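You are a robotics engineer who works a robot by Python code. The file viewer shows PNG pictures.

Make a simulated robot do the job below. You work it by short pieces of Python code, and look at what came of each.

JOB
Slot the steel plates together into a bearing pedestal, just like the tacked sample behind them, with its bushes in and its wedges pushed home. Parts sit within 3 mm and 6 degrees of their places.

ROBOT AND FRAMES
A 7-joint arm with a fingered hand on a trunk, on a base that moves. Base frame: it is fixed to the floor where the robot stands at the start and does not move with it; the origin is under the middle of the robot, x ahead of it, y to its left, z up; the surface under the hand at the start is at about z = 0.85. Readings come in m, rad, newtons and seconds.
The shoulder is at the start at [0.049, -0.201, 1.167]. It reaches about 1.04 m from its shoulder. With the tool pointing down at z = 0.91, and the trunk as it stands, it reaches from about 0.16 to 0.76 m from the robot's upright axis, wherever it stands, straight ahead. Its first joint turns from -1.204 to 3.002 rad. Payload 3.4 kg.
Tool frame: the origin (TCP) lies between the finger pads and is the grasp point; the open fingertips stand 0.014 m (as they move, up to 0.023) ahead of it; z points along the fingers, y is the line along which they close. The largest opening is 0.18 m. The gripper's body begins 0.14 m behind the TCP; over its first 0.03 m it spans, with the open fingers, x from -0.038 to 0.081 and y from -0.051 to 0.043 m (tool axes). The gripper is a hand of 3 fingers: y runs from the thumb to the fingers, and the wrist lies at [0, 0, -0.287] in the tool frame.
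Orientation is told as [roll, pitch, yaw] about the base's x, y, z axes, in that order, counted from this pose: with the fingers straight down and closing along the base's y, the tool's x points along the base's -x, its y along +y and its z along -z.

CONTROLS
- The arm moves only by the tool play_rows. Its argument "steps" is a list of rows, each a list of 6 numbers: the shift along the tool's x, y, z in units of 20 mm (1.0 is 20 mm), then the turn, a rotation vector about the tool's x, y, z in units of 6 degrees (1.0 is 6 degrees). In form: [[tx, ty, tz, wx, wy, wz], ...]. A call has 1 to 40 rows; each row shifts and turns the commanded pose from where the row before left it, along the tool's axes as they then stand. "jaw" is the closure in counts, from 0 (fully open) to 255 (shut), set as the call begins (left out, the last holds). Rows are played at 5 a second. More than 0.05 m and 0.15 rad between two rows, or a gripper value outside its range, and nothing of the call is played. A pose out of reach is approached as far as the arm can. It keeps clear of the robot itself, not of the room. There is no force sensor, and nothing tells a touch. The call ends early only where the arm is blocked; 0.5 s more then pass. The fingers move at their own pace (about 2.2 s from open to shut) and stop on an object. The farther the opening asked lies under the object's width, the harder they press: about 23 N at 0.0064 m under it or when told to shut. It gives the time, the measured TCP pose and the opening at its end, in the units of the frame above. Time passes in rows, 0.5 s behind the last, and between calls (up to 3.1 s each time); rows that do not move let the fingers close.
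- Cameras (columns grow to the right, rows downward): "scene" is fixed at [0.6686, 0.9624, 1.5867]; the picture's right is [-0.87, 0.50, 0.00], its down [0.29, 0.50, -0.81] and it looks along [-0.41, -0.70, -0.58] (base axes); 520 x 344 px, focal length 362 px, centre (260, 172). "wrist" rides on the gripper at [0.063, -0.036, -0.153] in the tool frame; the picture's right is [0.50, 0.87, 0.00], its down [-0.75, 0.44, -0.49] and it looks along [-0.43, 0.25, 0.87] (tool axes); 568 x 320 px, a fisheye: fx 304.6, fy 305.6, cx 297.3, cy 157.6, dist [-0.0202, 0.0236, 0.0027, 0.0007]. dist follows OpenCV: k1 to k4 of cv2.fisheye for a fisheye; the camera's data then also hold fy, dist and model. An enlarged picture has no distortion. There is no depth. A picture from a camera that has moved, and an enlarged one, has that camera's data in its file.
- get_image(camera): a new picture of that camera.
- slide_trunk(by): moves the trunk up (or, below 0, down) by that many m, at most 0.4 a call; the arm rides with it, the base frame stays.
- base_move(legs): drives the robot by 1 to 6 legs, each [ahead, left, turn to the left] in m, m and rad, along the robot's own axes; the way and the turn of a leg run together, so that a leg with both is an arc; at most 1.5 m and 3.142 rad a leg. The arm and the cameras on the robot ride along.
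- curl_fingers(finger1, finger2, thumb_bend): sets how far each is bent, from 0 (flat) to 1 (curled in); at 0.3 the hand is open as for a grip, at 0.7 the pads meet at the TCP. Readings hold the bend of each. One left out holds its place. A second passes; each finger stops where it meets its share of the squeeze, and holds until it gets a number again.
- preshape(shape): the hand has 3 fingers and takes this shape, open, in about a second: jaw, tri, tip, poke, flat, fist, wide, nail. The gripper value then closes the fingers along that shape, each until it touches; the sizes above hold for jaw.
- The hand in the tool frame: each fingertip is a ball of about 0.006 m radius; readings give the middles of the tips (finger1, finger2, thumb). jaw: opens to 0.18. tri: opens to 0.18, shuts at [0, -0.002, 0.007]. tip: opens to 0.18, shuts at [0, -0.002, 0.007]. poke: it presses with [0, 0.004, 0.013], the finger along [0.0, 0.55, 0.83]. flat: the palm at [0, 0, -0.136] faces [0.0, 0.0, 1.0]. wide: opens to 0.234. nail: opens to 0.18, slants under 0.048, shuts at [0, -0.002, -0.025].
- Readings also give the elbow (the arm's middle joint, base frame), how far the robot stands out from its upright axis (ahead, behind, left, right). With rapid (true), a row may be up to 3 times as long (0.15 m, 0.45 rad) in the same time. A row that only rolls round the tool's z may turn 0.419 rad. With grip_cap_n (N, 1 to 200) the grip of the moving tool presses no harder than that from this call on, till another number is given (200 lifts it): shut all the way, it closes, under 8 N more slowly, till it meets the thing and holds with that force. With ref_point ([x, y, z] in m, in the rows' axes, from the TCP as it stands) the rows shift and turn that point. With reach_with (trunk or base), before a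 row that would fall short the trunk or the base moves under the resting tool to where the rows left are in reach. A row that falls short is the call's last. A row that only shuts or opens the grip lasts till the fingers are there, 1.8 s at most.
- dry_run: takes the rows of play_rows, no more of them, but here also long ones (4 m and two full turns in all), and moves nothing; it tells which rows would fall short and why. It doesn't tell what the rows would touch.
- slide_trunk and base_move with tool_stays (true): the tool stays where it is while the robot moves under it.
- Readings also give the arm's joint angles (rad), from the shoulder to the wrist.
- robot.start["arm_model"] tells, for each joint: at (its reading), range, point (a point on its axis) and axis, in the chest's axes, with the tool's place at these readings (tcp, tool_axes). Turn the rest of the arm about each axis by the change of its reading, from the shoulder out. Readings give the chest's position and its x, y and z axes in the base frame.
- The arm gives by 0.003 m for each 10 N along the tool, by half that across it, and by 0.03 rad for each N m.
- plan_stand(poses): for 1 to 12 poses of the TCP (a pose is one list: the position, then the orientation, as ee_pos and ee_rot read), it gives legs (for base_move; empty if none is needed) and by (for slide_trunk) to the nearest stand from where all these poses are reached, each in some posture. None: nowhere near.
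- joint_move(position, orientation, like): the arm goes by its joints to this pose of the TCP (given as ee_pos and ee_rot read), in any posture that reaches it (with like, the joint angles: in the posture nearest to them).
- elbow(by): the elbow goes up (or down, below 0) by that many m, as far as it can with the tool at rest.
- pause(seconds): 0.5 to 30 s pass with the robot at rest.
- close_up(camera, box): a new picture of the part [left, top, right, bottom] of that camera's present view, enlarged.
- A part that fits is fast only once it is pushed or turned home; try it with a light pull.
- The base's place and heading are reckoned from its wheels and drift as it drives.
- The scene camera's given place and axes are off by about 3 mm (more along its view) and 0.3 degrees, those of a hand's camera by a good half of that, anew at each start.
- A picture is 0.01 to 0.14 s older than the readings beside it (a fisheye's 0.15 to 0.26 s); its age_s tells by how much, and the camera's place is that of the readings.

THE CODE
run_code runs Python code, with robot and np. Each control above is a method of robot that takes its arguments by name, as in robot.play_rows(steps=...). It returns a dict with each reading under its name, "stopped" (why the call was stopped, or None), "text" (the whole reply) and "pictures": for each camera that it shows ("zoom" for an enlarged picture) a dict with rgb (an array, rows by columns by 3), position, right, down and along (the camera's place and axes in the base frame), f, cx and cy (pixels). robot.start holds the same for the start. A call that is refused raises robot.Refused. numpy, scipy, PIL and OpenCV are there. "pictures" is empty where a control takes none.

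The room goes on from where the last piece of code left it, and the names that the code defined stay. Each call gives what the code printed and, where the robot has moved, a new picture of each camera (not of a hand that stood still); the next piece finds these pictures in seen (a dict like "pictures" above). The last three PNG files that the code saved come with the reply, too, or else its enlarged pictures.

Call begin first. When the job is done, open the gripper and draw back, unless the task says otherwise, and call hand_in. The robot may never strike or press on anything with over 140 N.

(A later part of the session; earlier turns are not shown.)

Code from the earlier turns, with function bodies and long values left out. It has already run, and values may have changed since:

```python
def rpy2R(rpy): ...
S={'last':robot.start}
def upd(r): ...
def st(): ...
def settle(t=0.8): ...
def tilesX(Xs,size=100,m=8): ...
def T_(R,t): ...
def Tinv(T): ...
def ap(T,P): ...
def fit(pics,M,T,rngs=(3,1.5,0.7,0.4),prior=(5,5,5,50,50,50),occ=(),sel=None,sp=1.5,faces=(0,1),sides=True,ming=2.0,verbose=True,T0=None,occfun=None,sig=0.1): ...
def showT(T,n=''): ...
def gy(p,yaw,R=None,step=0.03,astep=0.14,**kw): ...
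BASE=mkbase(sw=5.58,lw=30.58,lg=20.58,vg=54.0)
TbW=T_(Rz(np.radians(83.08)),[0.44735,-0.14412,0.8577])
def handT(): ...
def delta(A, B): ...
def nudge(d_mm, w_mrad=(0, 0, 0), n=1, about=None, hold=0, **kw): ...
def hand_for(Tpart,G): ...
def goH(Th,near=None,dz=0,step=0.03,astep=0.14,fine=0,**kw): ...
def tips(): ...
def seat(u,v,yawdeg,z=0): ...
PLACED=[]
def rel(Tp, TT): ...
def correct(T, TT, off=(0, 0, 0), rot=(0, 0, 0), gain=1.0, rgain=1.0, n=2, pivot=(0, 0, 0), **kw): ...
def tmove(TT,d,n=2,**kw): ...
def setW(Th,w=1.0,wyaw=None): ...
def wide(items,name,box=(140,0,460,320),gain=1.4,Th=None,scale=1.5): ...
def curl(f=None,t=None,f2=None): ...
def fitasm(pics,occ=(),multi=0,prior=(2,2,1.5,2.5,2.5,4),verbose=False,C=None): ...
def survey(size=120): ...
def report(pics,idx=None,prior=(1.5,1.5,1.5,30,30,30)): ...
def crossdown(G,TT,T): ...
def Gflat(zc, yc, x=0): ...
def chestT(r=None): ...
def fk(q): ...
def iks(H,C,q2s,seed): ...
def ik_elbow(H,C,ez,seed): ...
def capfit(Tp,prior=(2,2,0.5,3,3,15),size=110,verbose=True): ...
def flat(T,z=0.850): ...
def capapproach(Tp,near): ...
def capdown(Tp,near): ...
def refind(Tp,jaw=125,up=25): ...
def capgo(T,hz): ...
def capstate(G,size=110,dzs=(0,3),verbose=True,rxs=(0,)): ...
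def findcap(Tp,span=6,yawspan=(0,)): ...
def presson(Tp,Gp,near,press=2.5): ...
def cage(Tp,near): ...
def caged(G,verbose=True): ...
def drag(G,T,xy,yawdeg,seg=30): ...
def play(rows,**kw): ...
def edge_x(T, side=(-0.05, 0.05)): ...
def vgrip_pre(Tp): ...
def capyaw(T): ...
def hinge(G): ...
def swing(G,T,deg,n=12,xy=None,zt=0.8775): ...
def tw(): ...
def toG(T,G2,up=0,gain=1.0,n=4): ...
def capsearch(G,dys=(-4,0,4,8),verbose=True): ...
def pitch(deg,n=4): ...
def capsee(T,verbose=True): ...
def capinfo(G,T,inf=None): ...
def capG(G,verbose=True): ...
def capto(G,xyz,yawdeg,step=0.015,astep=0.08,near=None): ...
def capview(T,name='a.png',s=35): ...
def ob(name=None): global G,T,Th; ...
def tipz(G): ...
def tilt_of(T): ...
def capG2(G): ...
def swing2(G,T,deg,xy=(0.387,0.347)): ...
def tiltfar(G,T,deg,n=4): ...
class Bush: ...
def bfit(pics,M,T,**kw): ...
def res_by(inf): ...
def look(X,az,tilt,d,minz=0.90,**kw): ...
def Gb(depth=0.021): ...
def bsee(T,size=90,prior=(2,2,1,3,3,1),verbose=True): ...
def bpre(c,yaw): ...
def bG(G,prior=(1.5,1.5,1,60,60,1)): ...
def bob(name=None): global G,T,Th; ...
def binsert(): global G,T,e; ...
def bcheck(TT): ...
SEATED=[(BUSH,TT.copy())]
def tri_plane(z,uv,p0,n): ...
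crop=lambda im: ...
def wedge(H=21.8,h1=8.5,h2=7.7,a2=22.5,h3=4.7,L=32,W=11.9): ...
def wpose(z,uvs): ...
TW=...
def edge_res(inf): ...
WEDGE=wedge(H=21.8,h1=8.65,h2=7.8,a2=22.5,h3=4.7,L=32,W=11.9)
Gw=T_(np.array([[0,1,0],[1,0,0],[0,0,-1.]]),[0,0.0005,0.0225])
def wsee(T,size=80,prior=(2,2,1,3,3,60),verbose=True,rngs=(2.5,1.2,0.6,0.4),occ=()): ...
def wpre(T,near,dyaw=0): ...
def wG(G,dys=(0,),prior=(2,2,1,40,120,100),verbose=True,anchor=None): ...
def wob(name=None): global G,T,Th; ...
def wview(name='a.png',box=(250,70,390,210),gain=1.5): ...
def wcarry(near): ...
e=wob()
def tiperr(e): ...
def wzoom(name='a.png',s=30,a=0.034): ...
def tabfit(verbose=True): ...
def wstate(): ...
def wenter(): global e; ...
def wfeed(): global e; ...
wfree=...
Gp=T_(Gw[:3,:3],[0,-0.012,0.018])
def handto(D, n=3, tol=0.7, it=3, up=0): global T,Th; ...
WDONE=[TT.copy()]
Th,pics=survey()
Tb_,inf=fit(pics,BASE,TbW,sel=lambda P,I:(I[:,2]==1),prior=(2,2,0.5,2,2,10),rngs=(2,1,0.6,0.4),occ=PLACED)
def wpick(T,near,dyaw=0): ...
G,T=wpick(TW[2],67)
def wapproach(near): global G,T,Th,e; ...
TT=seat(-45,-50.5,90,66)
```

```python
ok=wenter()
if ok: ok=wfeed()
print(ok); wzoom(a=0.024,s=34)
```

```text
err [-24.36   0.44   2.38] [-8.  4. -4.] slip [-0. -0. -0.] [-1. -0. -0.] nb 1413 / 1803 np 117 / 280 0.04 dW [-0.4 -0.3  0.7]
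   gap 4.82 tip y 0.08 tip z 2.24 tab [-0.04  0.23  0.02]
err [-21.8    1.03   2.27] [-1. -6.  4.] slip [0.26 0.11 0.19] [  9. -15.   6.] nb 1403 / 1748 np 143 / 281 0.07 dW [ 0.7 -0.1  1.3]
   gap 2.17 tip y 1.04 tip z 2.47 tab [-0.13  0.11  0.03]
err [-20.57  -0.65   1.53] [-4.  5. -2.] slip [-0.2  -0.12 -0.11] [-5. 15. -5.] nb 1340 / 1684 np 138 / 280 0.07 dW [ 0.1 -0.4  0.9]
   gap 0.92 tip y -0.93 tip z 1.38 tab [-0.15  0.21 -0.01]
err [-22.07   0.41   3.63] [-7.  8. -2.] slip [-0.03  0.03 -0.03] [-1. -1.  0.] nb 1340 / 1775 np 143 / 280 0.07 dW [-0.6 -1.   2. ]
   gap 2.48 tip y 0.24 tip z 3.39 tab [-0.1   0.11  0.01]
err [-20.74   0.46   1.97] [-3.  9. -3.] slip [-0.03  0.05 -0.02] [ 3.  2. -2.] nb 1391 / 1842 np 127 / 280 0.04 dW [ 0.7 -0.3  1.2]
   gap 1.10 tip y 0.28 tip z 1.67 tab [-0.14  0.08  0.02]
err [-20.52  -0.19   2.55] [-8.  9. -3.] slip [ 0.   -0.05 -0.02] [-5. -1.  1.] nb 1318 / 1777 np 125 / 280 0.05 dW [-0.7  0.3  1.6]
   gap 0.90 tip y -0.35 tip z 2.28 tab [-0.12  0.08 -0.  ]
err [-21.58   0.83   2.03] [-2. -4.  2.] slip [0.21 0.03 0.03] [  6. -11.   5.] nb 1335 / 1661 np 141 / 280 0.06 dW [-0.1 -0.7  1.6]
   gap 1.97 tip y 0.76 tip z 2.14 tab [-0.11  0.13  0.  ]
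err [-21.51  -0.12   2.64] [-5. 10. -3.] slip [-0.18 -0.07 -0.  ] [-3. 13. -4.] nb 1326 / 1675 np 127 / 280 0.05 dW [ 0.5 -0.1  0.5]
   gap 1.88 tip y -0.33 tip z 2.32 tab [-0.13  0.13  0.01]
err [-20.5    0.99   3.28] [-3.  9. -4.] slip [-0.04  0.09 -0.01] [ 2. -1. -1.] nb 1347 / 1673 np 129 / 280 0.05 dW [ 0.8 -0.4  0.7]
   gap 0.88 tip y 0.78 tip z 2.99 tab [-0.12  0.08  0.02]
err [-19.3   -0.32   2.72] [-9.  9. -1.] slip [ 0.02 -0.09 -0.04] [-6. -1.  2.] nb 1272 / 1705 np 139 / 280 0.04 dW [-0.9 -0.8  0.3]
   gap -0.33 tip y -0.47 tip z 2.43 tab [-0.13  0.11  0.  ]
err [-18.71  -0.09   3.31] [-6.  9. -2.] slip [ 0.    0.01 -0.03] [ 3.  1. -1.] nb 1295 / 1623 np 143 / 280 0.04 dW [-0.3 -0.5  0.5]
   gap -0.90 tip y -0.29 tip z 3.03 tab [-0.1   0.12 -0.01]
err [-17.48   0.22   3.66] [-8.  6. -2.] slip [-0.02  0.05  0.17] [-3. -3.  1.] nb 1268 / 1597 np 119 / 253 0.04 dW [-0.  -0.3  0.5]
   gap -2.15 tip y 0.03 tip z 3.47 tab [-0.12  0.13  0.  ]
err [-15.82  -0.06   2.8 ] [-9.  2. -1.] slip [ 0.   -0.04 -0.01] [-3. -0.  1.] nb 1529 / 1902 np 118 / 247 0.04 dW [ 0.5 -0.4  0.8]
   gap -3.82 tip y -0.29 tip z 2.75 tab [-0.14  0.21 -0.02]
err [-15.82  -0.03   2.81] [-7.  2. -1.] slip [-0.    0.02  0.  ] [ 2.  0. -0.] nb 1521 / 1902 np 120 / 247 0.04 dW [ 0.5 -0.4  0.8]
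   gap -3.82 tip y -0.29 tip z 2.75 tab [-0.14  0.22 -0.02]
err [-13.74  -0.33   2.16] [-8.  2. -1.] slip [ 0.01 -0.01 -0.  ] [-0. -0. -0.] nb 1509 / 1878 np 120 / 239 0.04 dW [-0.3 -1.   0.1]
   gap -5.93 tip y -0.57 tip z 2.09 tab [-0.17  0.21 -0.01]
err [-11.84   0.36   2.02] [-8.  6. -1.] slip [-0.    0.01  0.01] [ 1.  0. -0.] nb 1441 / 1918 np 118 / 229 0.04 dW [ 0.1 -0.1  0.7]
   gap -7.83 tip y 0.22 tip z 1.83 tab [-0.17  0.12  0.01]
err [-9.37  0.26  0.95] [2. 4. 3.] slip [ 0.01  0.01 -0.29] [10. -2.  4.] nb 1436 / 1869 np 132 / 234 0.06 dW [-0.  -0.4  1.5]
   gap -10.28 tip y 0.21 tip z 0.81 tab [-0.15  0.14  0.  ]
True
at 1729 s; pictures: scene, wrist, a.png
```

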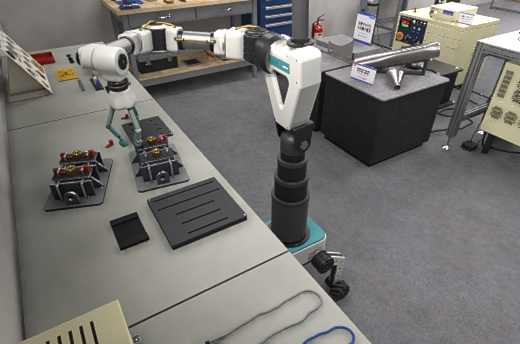

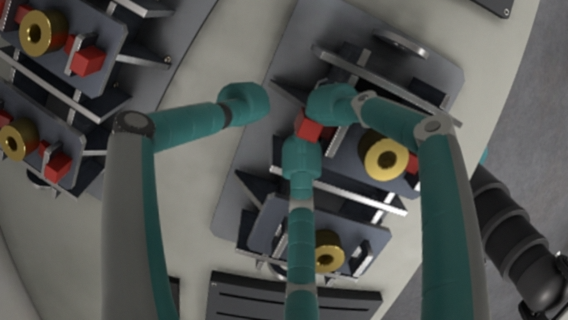

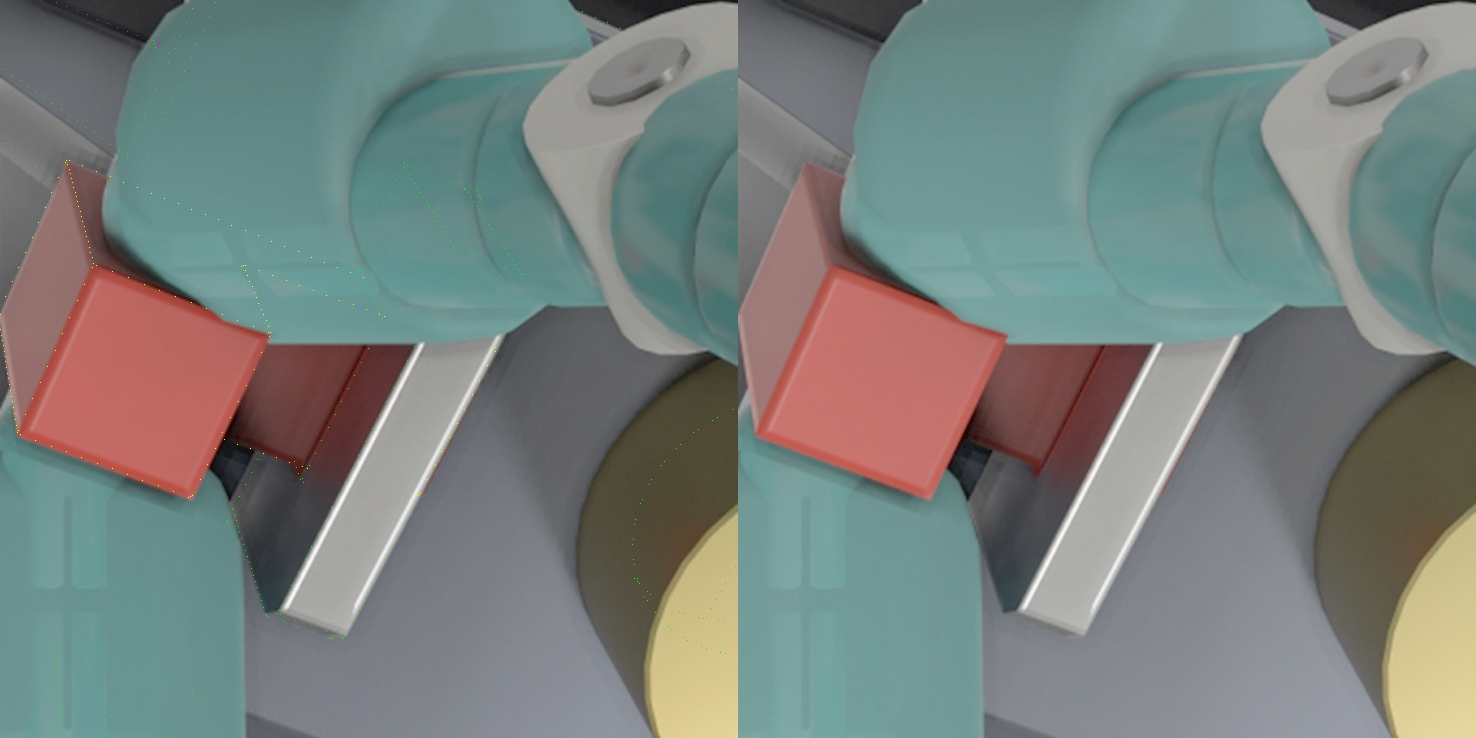

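```python
def wrelease():
    global T,Th
    tp=np.array(S['last']['fingertips'])*1000
    b=[round(0.657-(abs(tp[i,0])-10.4)/196,3) for i in (0,1)]
    curl(b[0],None,b[1]); settle(0.5); T,Th=wfree(T,dxs=(0,1.5))
def wpush():
    global T,Th
    nudge([0,0,17],n=3); settle(0.5); curl(0.55,0.575); T,Th=wfree(T)
    handto(hand_for(TT,Gp),up=14,it=1); handto(hand_for(TT,Gp),it=2,tol=0.9); print(np.round(delta(Th,hand_for(TT,Gp)),1))
    play([[0.]*6],grip_cap_n=8)
    for t in (0.61,0.63,0.65,0.672):
        curl(t=t); T,Th=wfree(T,dxs=(0,2.2,4.5))
        if rel(T,TT)[0]>0.9: break
    tabfit(); wzoom(a=0.02,s=36)
wrelease(); wpush()
```

```text
curl 0.635 None [0.63, 0.67, 0.61] None w 0.0268 tips [[19.3, 11.2, 7.7], [-11.6, 6.5, 7.1], [-0.1, -25.9, 8.0]]
free wedge [-8.23  0.32  1.41] [1. 1. 5.] 246 / 330 asm 1422 / 1904 dW [ 0.  -0.3  1.5 -0.8 -0.8 -0.9]
curl 0.55 0.575 [0.55, 0.55, 0.57] None w 0.0507 tips [[35.0, 20.0, 7.4], [-35.2, 20.0, 7.1], [0.0, -36.3, 7.4]]
free wedge [-8.25  0.32  1.6 ] [1. 1. 4.] 286 / 334 asm 1496 / 1864 dW [-0.  -1.   1.1 -0.4 -0.7 -1.8]
free wedge [-8.1   0.36  1.44] [ 0. -0.  7.] 335 / 341 asm 1581 / 1972 dW [-0.4 -0.2  0.1  0.5 -0.2  0.3]
free wedge [-8.05  0.33  1.33] [ 1. -1.  8.] 326 / 339 asm 1584 / 1975 dW [ 0.2 -0.   0.8  1.1  1.5  0.1]
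free wedge [-8.05  0.32  1.16] [-2.  1.  9.] 332 / 337 asm 1489 / 1891 dW [-0.2 -0.1  0.6 -1.3  1.4  0.2]
[-0.6  0.4 -0.4 -3.4 -0.2  1.7]
curl None 0.61 [0.55, 0.55, 0.61] None w 0.0433 tips [[35.0, 20.0, 7.4], [-35.2, 20.0, 7.1], [-0.3, -26.9, 7.5]]
free wedge [-7.99  0.33  0.81] [ 1. -0.  4.] 330 / 337 asm 1520 / 1959 dW [ 0.1 -0.8  0.9  0.1  1.8 -1.3]
curl None 0.63 [0.55, 0.55, 0.63] None w 0.0397 tips [[35.0, 20.0, 7.4], [-35.2, 20.0, 7.1], [0.0, -21.6, 7.8]]
free wedge [-4.5   0.34  0.88] [1. 1. 4.] 303 / 340 asm 1542 / 1957 dW [ 0.1 -0.8  1.  -0.   1.1 -1.2]
curl None 0.65 [0.55, 0.55, 0.65] None w 0.0369 tips [[35.0, 20.0, 7.4], [-35.2, 20.0, 7.1], [-0.1, -18.2, 7.7]]
free wedge [-0.73  0.28  0.88] [ 1. -0.  5.] 312 / 340 asm 1531 / 1928 dW [ 0.1 -0.8  1.1 -0.1  1.  -1. ]
curl None 0.672 [0.55, 0.55, 0.67] None w 0.0327 tips [[35.0, 20.0, 7.4], [-35.2, 20.0, 7.1], [-0.7, -12.4, 7.2]]
free wedge [1.04 0.4  0.74] [ 2.  0. -3.] 297 / 343 asm 1321 / 1849 dW [ 1.5 -0.5 -0.4  0.1  4.5 -1.5]
  tab off [ 0.06  0.23 -0.09] 171 / 222
at 1746 s; pictures: scene, wrist, a.png
```

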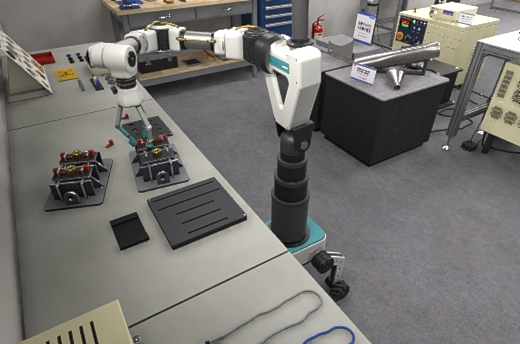

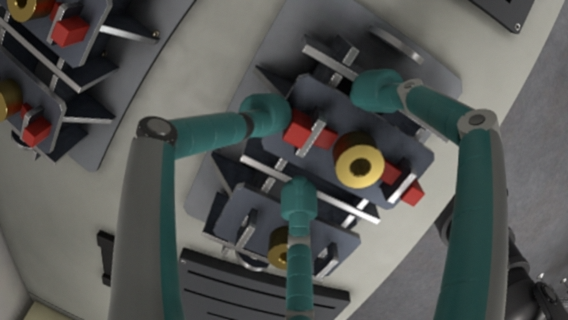

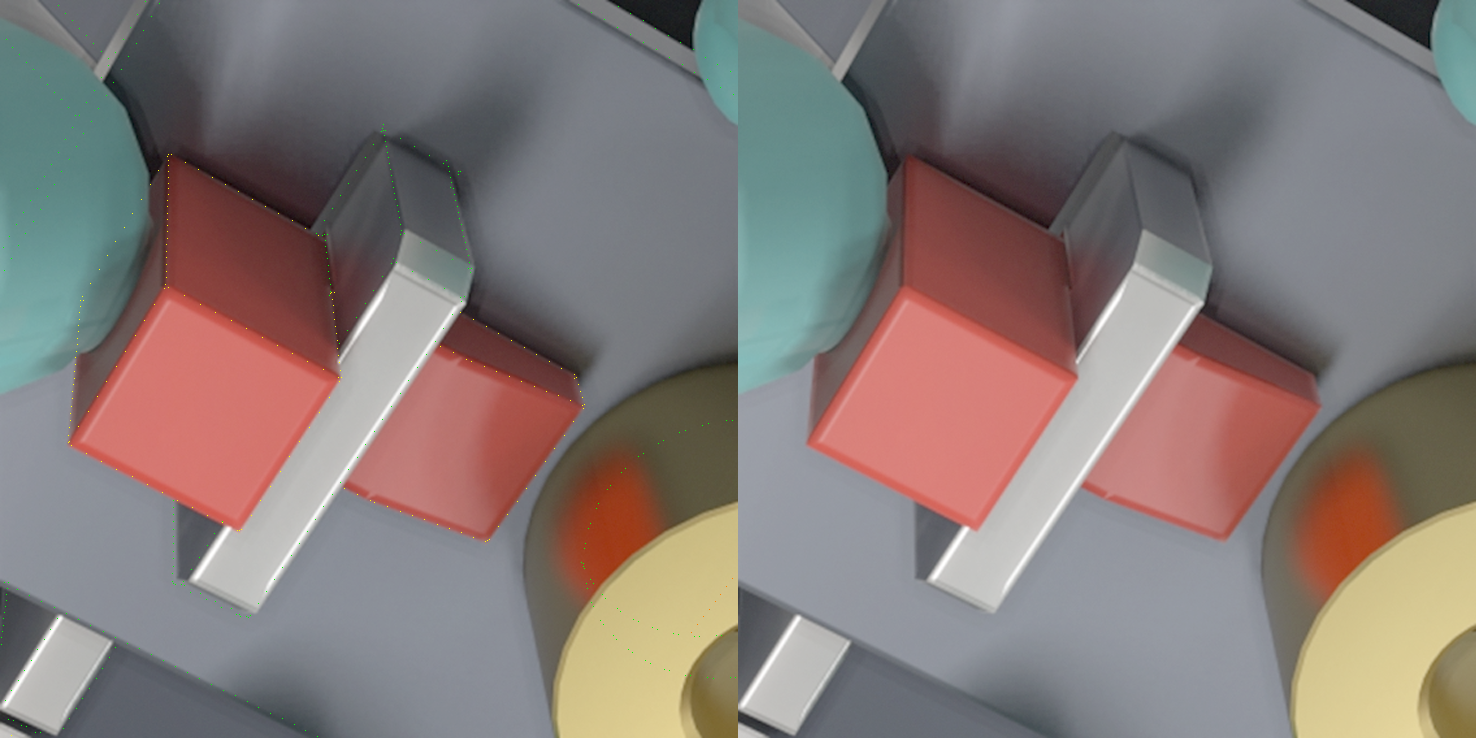

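```python
def wleave():
    global T,Th
    curl(t=0.58); T,Th=wfree(T); tabfit()
    nudge([0,0,30],n=4); settle(0.6); T,Th=wfree(T)
    SEATED.append((WEDGE,T.copy())); WDONE.append(TT.copy())
    nudge([0,0,40],n=3); curl(0.47,0.47)
wleave()
gy([0.45,0.05,1.04],120,rpy2R([0,0,np.radians(120)])); settle(0.5)
r=upd(robot.base_move(legs=[[0,-0.25,0]])); print(r['stopped'],[l for l in r['text'].split('\n') if 'heading' in l]); settle(0.8); st()
gy([0.45,-0.15,1.02],150,rpy2R([0,0,np.radians(150)])); settle(0.8); st(); print(S['last']['elbow'])
pics=tilesX(ap(TbW,[[a*0.125,b*0.08,c] for a in(-1,1) for b in(-1,1) for c in (0,0.05)]),120,m=0)
Hr=pics[0]['Th'].copy(); Th,inf=fitasm(pics,multi=7,prior=(4,4,1.5,2.5,2.5,20),verbose=True); print(np.round(delta(Hr,Th),1))
Th,inf=fitasm(pics,prior=(4,4,1.5,2.5,2.5,20),verbose=True); print(np.round(delta(Hr,Th),1))
wide([(BASE,TbW)]+PLACED+SEATED[2:],'a.png',Th=Th,box=(170,0,430,260))
```

```text
curl None 0.58 [0.55, 0.55, 0.57] None w 0.0508 tips [[35.0, 20.0, 7.4], [-35.2, 20.0, 7.1], [0.1, -35.4, 7.5]]
free wedge [0.86 0.34 0.82] [ 1. -2. -1.] 298 / 343 asm 1477 / 1817 dW [ 0.2 -0.6  1.2  0.6 -0.6 -0.2]
  tab off [-0.13  0.22 -0.12] 174 / 223
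free wedge [0.78 0.34 1.04] [ 1. -2. -1.] 315 / 347 asm 1605 / 2017 dW [-0.4 -1.1  0.9  1.4 -1.2 -1.2]
curl 0.47 0.47 [0.47, 0.47, 0.46] None w 0.085 tips [[50.0, 29.5, 7.2], [-50.4, 29.3, 6.7], [0.3, -58.3, 7.9]]
None ['robot x, y, heading: [-0.0367, -0.2547, 0.01]']
pos [0.4513, -0.2016, 1.0411] rot [-0.001, -0.001, 2.094] w 0.085 t 1758.9 q [1.819, 0.291, -1.421, 1.531, -1.419, 1.778, 0.754]
pos [0.4512, -0.1412, 1.0187] rot [0.005, 0.003, 2.619] w 0.085 t 1761.6 q [1.782, 0.178, -1.426, 1.456, -1.463, 1.756, 0.257]
[0.3872, -0.4875, 1.2404]
best start 0.0 7.0 651 / 861 / 1948
[-0.4 -5.7  1.6  2.8 -0.4  1. ]
best start 0 0 1201 / 1562 / 3503
[-0.4 -6.1  1.6  5.5 -1.1  0.7]
at 1762 s; pictures: scene, wrist, a.png
```

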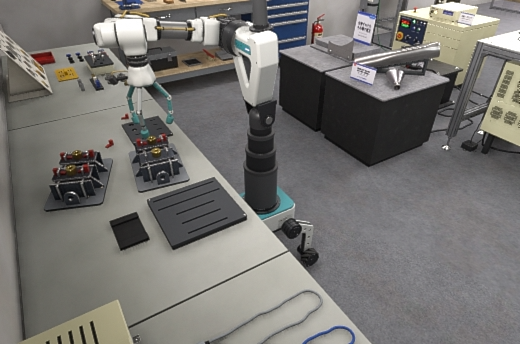

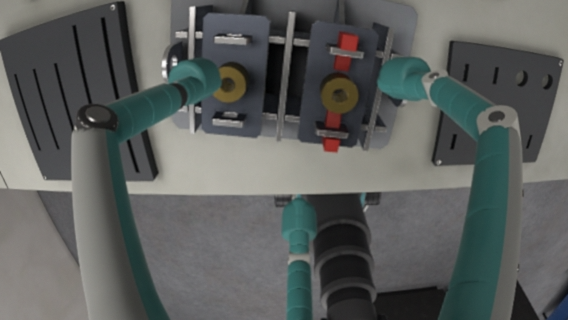

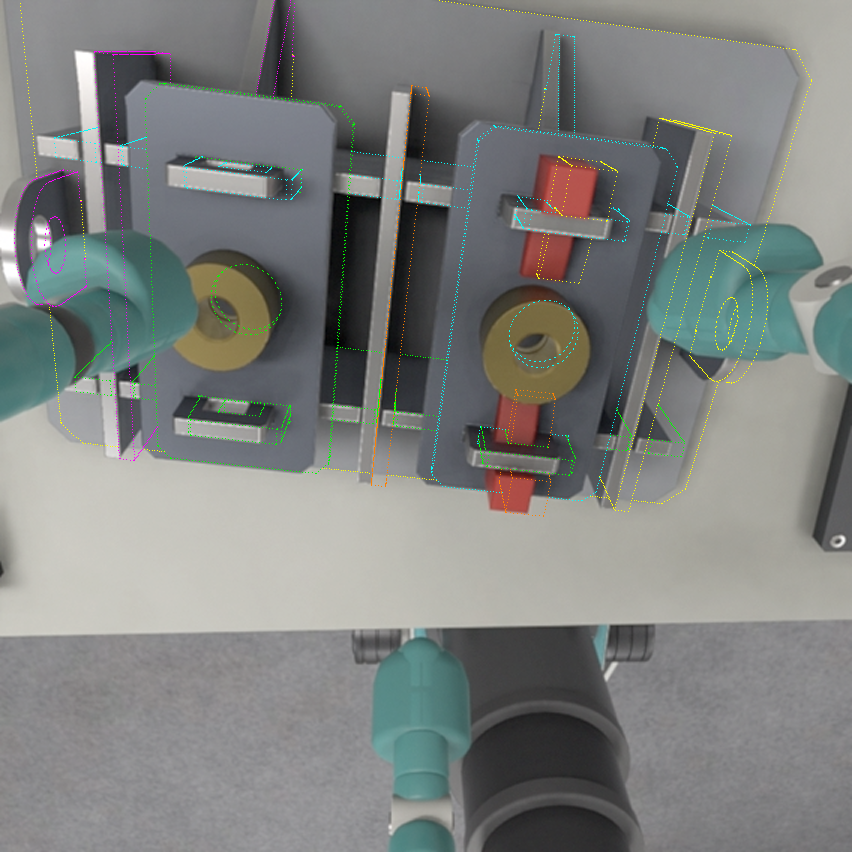

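```python
Th,inf=fitasm(pics,multi=7,prior=(4,4,1.5,2.5,2.5,20),verbose=True); print(np.round(delta(Hr,Th),1))
Th,inf=fitasm(pics,prior=(4,4,1.5,2.5,2.5,20),verbose=True); print(np.round(delta(Hr,Th),1))
wide([(BASE,TbW)]+PLACED+SEATED[2:],'b.png',Th=Th,box=(170,0,430,260))
```

```text
best start 0.0 3.5 1324 / 1524 / 1950
[ -1.2 -11.1   1.5   6.3  -1.7   0.1]
best start 0 0 2441 / 2829 / 3503
[ -1.2 -11.2   1.5   6.9  -1.9   0. ]
at 1762 s; pictures: b.png
```

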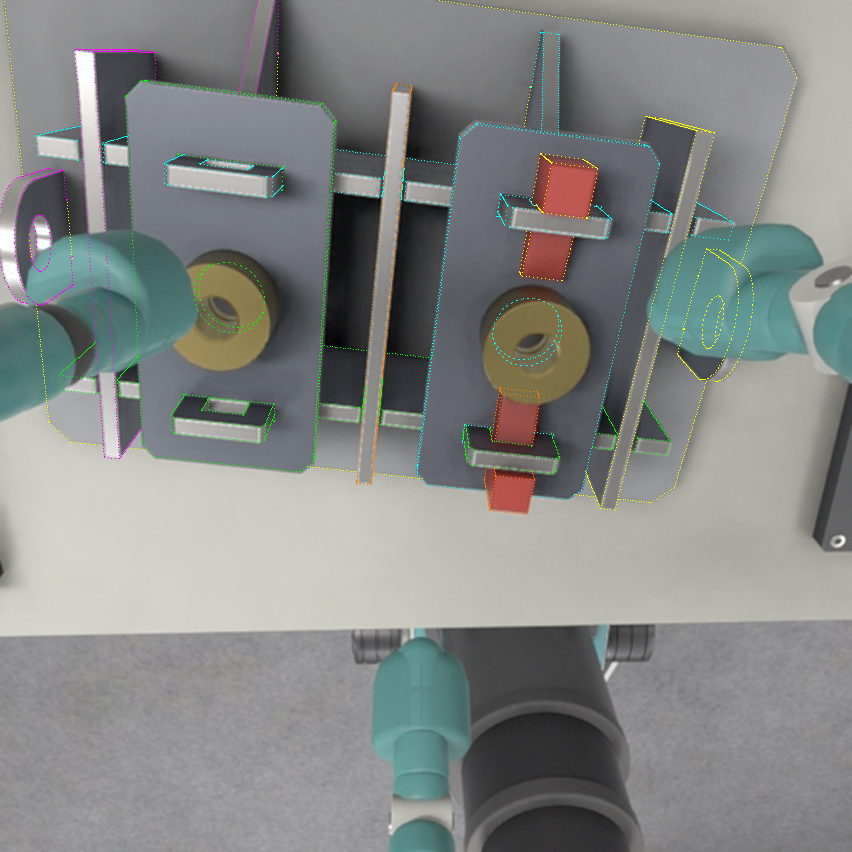

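```python
setW(Th)
gy([0.54,-0.33,1.03],240,rpy2R([0,0,np.radians(240)])); st()
G,T=wpick(TW[1],299)
```

```text
W corr [ -1.2 -11.2   1.5   6.9  -1.9   0. ]
pos [0.5384, -0.3378, 1.0306] rot [-0.007, 0.007, -2.088] w 0.085 t 1764.5 q [1.778, 0.557, -1.415, 1.436, -1.487, 1.799, -1.714]
curl 0.635 0.61 [0.63, 0.63, 0.61] None w 0.0281 tips [[19.5, 13.0, 8.6], [-19.5, 10.6, 7.4], [0.0, -27.2, 7.6]]
pos [0.5604, -0.3669, 0.9077] rot [0.002, -0.001, -1.054] w 0.0272 t 1771.6 q [1.611, 0.614, -1.478, 1.438, -1.62, 1.637, -2.827]
wedge [ 551.8 -384.3  849.6] [ 0. -0. 29.] G [-1.1 -1.5 58.7] [ 2.  2. -5.] 20 / 321
wedge [ 550.1 -385.   849.5] [ 0. -0. 29.] G [-0.  -1.1 36.9] [ 3.  1. -3.] 42 / 321
wedge [ 547.8 -384.8  849.6] [ 0.  -0.  29.4] G [ 0.4 -2.1 22.9] [3. 1. 1.] 50 / 320
wedge [ 547.6 -384.7  849.2] [ 0.  -0.1 29.3] G [ 0.8 -0.4 21.8] [2. 1. 2.] 51 / 319
wedge [ 547.9 -384.4  849.5] [-0.  -0.1 29.1] G [ 0.5  0.2 23.2] [ 2.  1. -3.] 51 / 319
[0.3379, -0.6528, 1.1584]
curl 0.655 None [0.65, 0.65, 0.61] None w 0.0234 tips [[15.0, 9.1, 6.4], [-15.9, 9.3, 7.1], [0.0, -27.2, 7.6]]
curl 0.715 None [0.68, 0.67, 0.61] None w 0.0165 tips [[10.5, 2.9, 7.6], [-11.0, 6.1, 7.4], [0.0, -27.2, 7.6]]
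wedge [ 544.2 -387.6  849.4] [-0.3 -0.5 27.8] G [-0.6 -4.5 23.3] [ -4.  -6. -26.] 244 / 384 0.07
wedge [ 543.8 -387.9  854.9] [ 0.4  0.8 27.9] G [-0.3 -4.7 23. ] [ 10.  16. -23.] 236 / 382 0.07
wedge [ 543.3 -388.7  875. ] [ 0.2  0.5 28.2] G [-0.6 -4.5 23.5] [  6.  11. -19.] 189 / 383 0.07
w 0.0167 tips [[9.6, 3.8, 6.5], [-11.0, 6.1, 7.4], [0.0, -27.2, 7.6]]
at 1785 s; pictures: scene, wrist, a.png
```

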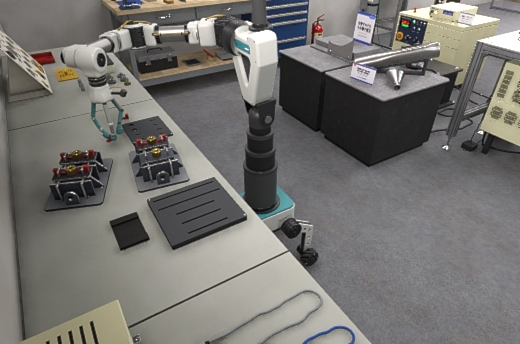

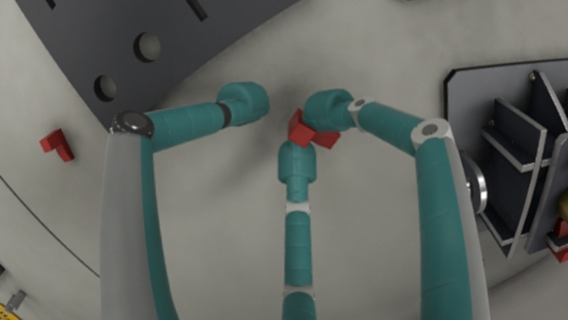

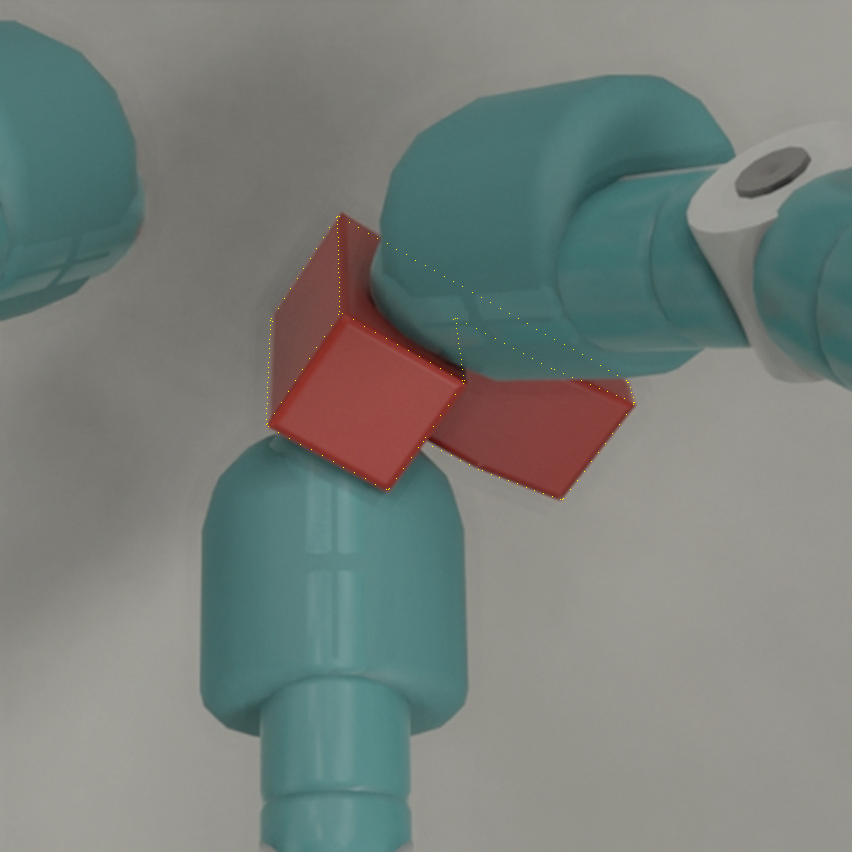

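```python
TT=seat(45,50.5,-90,66); showT(TT); wapproach(263)
```

```text
t [402.64 -93.36 924.  ] rpy deg [ 0.    0.   -6.92]
wedge [373.6 -90.2 973.9] [-0.1  0.5 -6.4] G [-0.6 -4.6 23.3] [  8.  21. -10.] 225 / 382 0.07
pos [0.384, -0.0755, 0.9968] rot [0.014, -0.01, -1.666] w 0.0167 t 1791.1 q [1.778, 0.012, -1.447, 1.494, -1.468, 1.716, -1.541]
[0.391, -0.4244, 1.2368]
err [-32.12  -0.01  16.49] [ 1. -1.  5.] slip [ 0.01 -0.04  0.01] [-1. -0.  2.] nb 447 / 659 np 163 / 279 0.08 dW [-1.1 -0.1  0.8]
W corr [-1.1 -0.1  0.8  0.4  0.9  0.3]
err [-25.69   0.81   3.61] [ 2.  0. -4.] slip [ 0.03 -0.03 -0.03] [-1. -1.  1.] nb 404 / 657 np 161 / 279 0.07 dW [0.3 0.1 0.8]
err [-23.92  -0.05   3.43] [ 1.  1. -3.] slip [ 0.   -0.03 -0.02] [-1.  0.  1.] nb 437 / 626 np 160 / 279 0.08 dW [ 0.  -0.4  0.7]
   gap 4.41 tip y -0.25 tip z 3.40 tab [-0.01  0.1   0.02]
at 1796 s; pictures: scene, wrist, a.png
```

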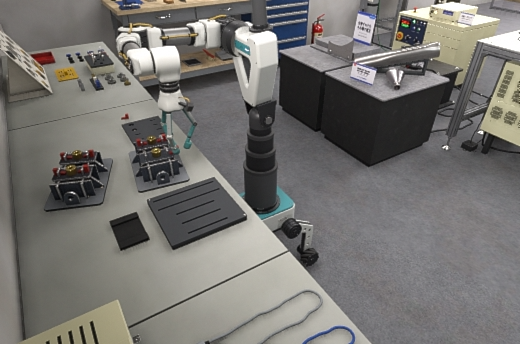

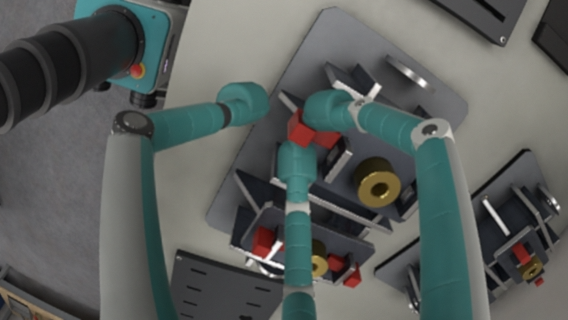

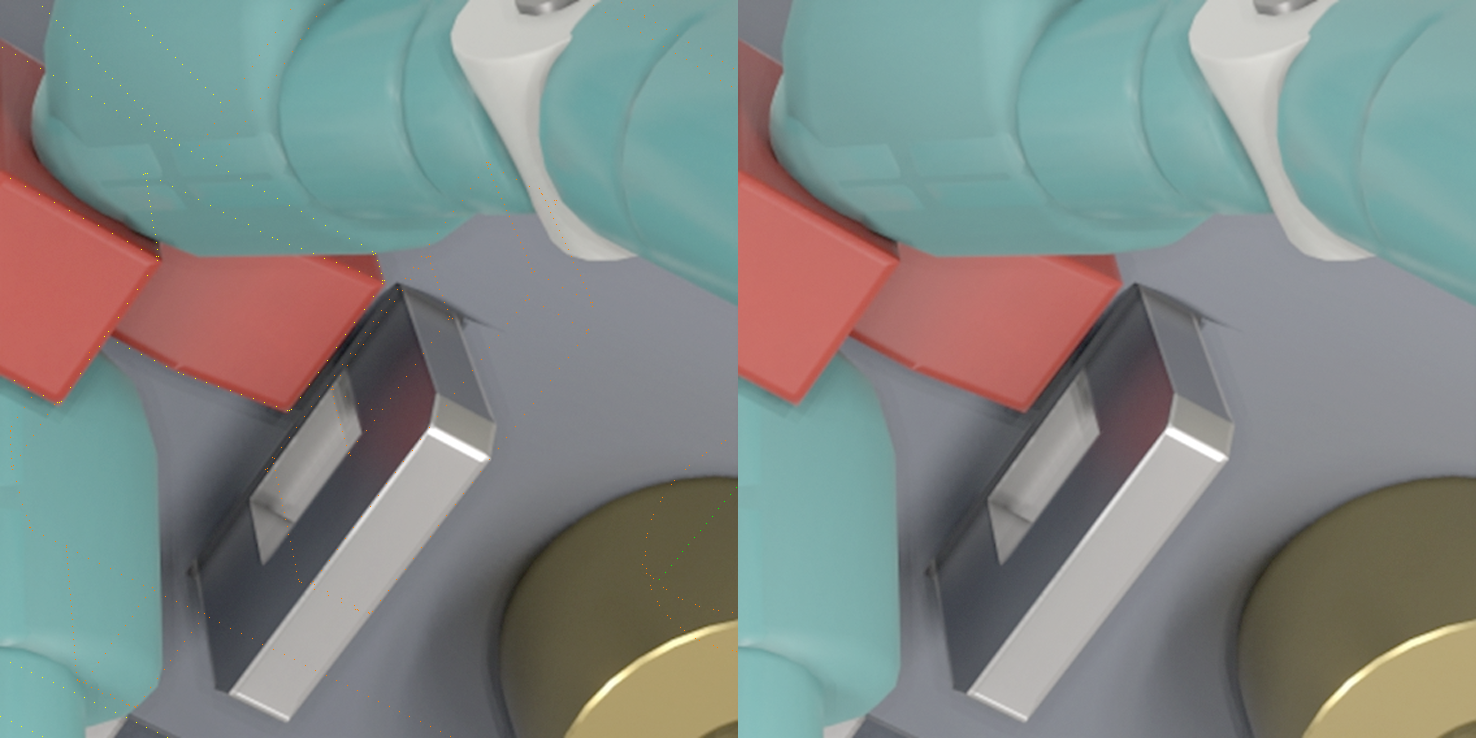

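```python
print([l for l in S['last']['text'].split('\n') if 'heading' in l or 'chest' in l])
tmove(TT,[-6,0,20],n=3)
pics=tilesX(ap(TbW,[[a*0.125,b*0.08,c] for a in(-1,1) for b in(-1,1) for c in (0,0.05)]),120,m=0)
Hr=pics[0]['Th'].copy(); Th,inf=fitasm(pics,[(WEDGE,Hr@G)],multi=14,prior=(4,4,1.5,2.5,2.5,20),verbose=True); print(np.round(delta(Hr,Th),1))
Th,inf=fitasm(pics,[(WEDGE,Th@G)],prior=(4,4,1.5,2.5,2.5,20),verbose=True); print(np.round(delta(Hr,Th),1))
wide([(BASE,TbW)]+PLACED+SEATED[2:],'b.png',Th=Th,box=(190,10,470,290))
```

```text
['robot x, y, heading: [-0.0386, -0.2548, 0.012]', 'chest position: [-0.0105, -0.2567, 1.1837]', 'chest axes: [[0.9964, 0.0107, -0.0838], [-0.0106, 0.9999, 0.0013], [0.0838, -0.0004, 0.9965]]']
best start 0.0 -10.5 822 / 1030 / 1729
[ 0.6 10.4  0.9  0.7  1.3  0.2]
best start 0 0 1522 / 1943 / 3159
[ 0.6 10.4  1.   1.1  2.4 -0. ]
at 1798 s; pictures: scene, wrist, b.png
```

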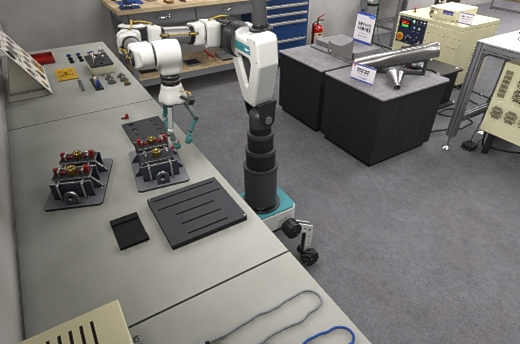

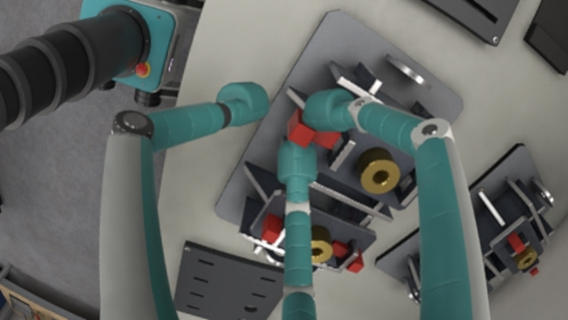

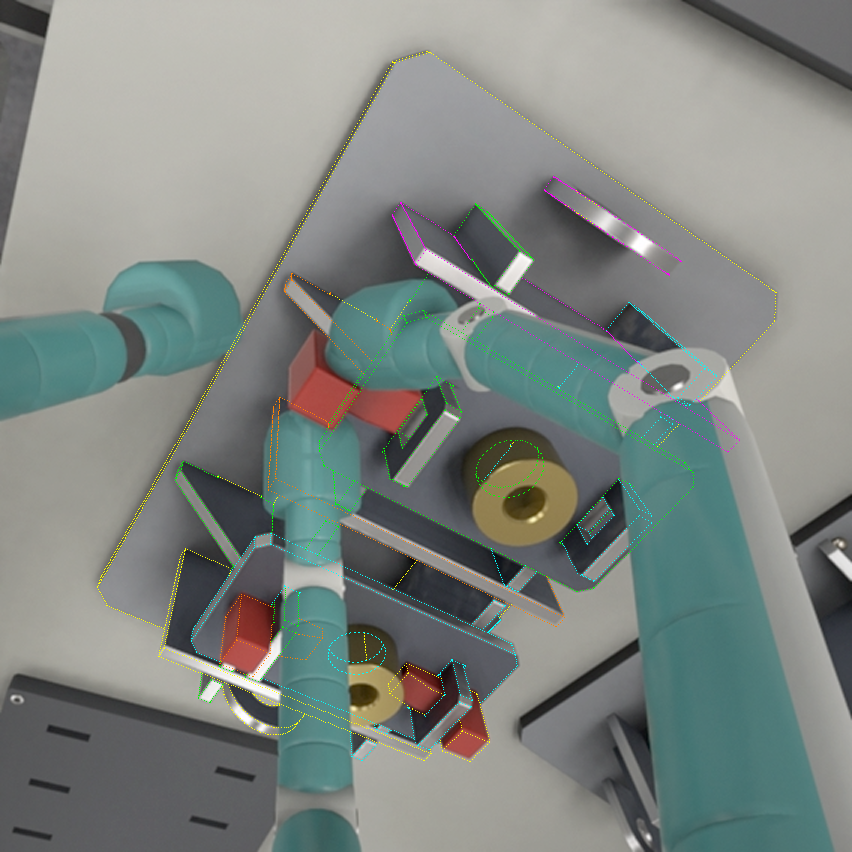

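```python
setW(Th)
_fitasm=fitasm
def fitasm(pics,occ=(),multi=0,**kw):
    Th,inf=_fitasm(pics,occ,multi,**kw)
    if inf['n']<0.27*inf['nv']: raise RuntimeError('assembly fit poor %d/%d'%(inf['n'],inf['nv']))
    return Th,inf
e=wob()
correct(T,TT,(-28,0,12),rgain=0.7,n=3); e=wob()
correct(T,TT,(-26,0,5),rgain=0,n=3); e=wob()
correct(T,TT,(-23.5,0,2.3),rgain=0.7*(np.abs(e[3:]).max()>12),gain=0.9); wstate(); wzoom()
```

```text
W corr [ 0.6 10.4  1.   1.1  2.4 -0. ]
err [-30.49  10.18  22.71] [ 4.  4. -2.] slip [-0.07  0.09  0.1 ] [2. 2. 1.] nb 1403 / 1786 np 149 / 279 0.08 dW [0.  0.1 0.9]
err [-27.32  -0.36  12.55] [-6. -0. -1.] slip [ 0.01 -0.01  0.01] [-1. -1.  0.] nb 1418 / 1821 np 161 / 279 0.08 dW [ 1.1 -0.5  0.9]
err [-26.08   0.03   4.86] [-6. -0. -1.] slip [-0.01  0.   -0.01] [ 0.  1. -0.] nb 1432 / 1807 np 161 / 279 0.07 dW [ 0.5 -0.5  0.6]
err [-24.07  -0.02   2.12] [-6.  1. -1.] slip [-0.    0.    0.01] [0. 0. 0.] nb 1354 / 1753 np 159 / 279 0.07 dW [ 0.2 -0.3  0.6]
   gap 4.61 tip y 0.11 tip z 2.09 tab [ 0.03 -0.17  0.03]
at 1803 s; pictures: scene, wrist, a.png
```

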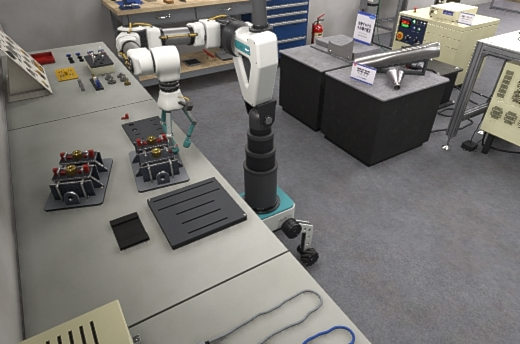

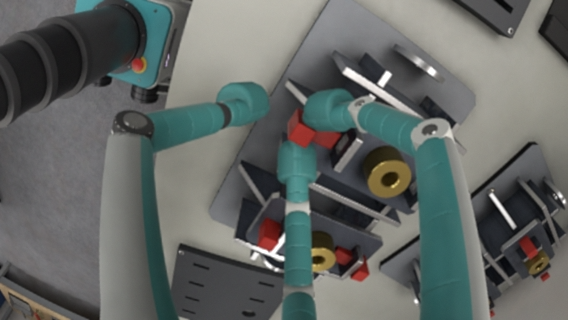

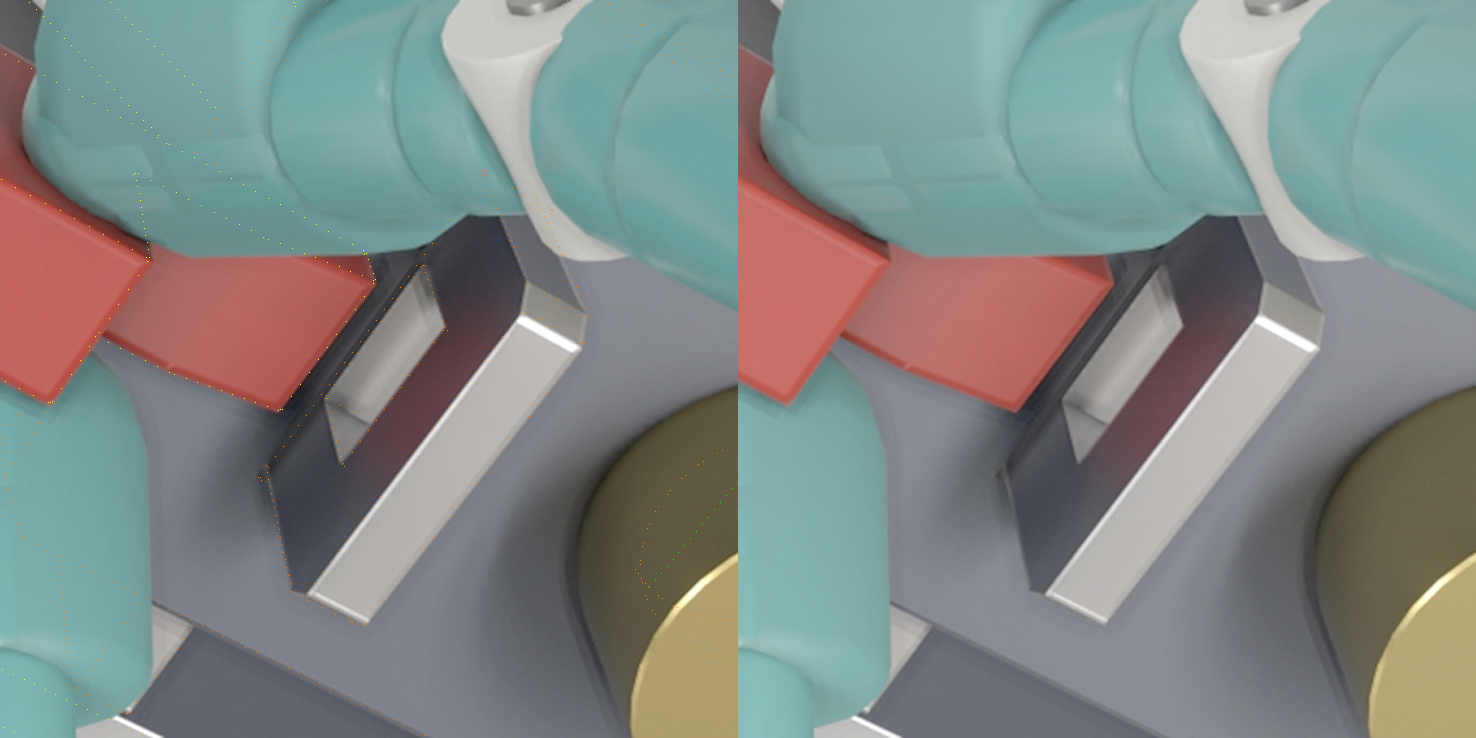

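```python
def wfeed(depth=11):
    global e
    e,gap,ey,tz=wstate(); lag=0
    while gap>-(depth-0.8):
        g0=gap; dx=min(2.2,gap+depth); tmove(TT,[dx,np.clip(-0.4*e[1],-0.3,0.3),np.clip(0.8*(1.2-e[2]),-1.2,0.5)]); e,gap,ey,tz=wstate()
        lag=max(0,0.8*lag+dx-(g0-gap))
        if lag>2.0 or np.abs(e[3:]).max()>70: print('blocked',lag); return False
    return True
ok=wenter()
if ok: ok=wfeed(9.3)
print(ok); wzoom(a=0.024,s=34)
```

```text
err [-24.07  -0.03   2.12] [-6.  1. -1.] slip [ 0.   -0.01 -0.  ] [-0. -0.  0.] nb 1346 / 1743 np 160 / 279 0.07 dW [ 0.2 -0.3  0.6]
   gap 4.60 tip y 0.12 tip z 2.09 tab [ 0.03 -0.18  0.03]
err [-21.8    0.36   2.2 ] [-5.  2. -2.] slip [-0.02  0.03 -0.02] [ 1.  1. -1.] nb 1410 / 1807 np 162 / 279 0.07 dW [0.9 0.4 0.8]
   gap 2.36 tip y 0.51 tip z 2.14 tab [ 0.06 -0.23 -0.  ]
err [-21.56  -0.11   3.26] [-6.  1. -3.] slip [ 0.   -0.02 -0.02] [-1.  0. -0.] nb 1430 / 1797 np 160 / 279 0.07 dW [ 0.3 -0.6  0.2]
   gap 2.09 tip y -0.20 tip z 3.22 tab [0.04 0.01 0.03]
err [-19.81   0.03   3.31] [-4.  2. -2.] slip [-0.01  0.02  0.03] [1. 0. 0.] nb 1511 / 1878 np 162 / 279 0.07 dW [ 0.9 -0.4  0.2]
   gap 0.35 tip y -0.05 tip z 3.26 tab [0.04 0.01 0.03]
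err [-18.12   0.18   3.33] [-5.  3. -2.] slip [-0.02 -0.   -0.02] [0. 1. 0.] nb 1457 / 1847 np 140 / 273 0.08 dW [ 0.2 -0.1  0.2]
   gap -1.34 tip y 0.09 tip z 3.22 tab [0.04 0.02 0.03]
err [-18.14   0.16   3.32] [-5.  4. -3.] slip [-0.  0. -0.] [ 0.  0. -1.] nb 1435 / 1826 np 140 / 273 0.08 dW [ 0.2 -0.1  0.2]
   gap -1.32 tip y 0.05 tip z 3.20 tab [0.04 0.01 0.04]
err [-16.4   -0.36   2.85] [-5.  3. -1.] slip [ 0.02 -0.03  0.02] [-1. -1.  2.] nb 1491 / 1844 np 136 / 250 0.08 dW [ 0.9 -0.3  1.1]
   gap -3.04 tip y -0.36 tip z 2.74 tab [ 0.06 -0.04  0.04]
err [-16.4   -0.36   2.85] [-5.  3. -2.] slip [-0.    0.01  0.  ] [ 0.  0. -0.] nb 1477 / 1830 np 136 / 251 0.08 dW [ 0.9 -0.3  1.1]
   gap -3.04 tip y -0.36 tip z 2.74 tab [ 0.06 -0.06  0.04]
err [-13.7   -0.65   1.84] [-5.  2. -1.] slip [-0.   -0.   -0.01] [0. 1. 0.] nb 1476 / 1811 np 129 / 238 0.07 dW [0.2 0.4 1.4]
   gap -5.75 tip y -0.91 tip z 1.76 tab [0.05 0.23 0.02]
err [-11.99  -0.43   1.89] [-3.  3. -0.] slip [-0.03  0.06  0.  ] [3. 1. 0.] nb 1345 / 1714 np 127 / 230 0.07 dW [ 1.  -0.6  1. ]
   gap -7.43 tip y -0.79 tip z 1.78 tab [0.08 0.35 0.01]
err [-10.21   1.06   1.14] [  2.  15. -33.] slip [-0.19  0.44  0.18] [  5.  11. -32.] nb 1337 / 1759 np 124 / 220 0.05 dW [-0.2 -0.2  0.5]
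   gap -9.25 tip y -0.34 tip z 0.66 tab [0.03 0.35 0.01]
True
at 1814 s; pictures: scene, wrist, a.png
```

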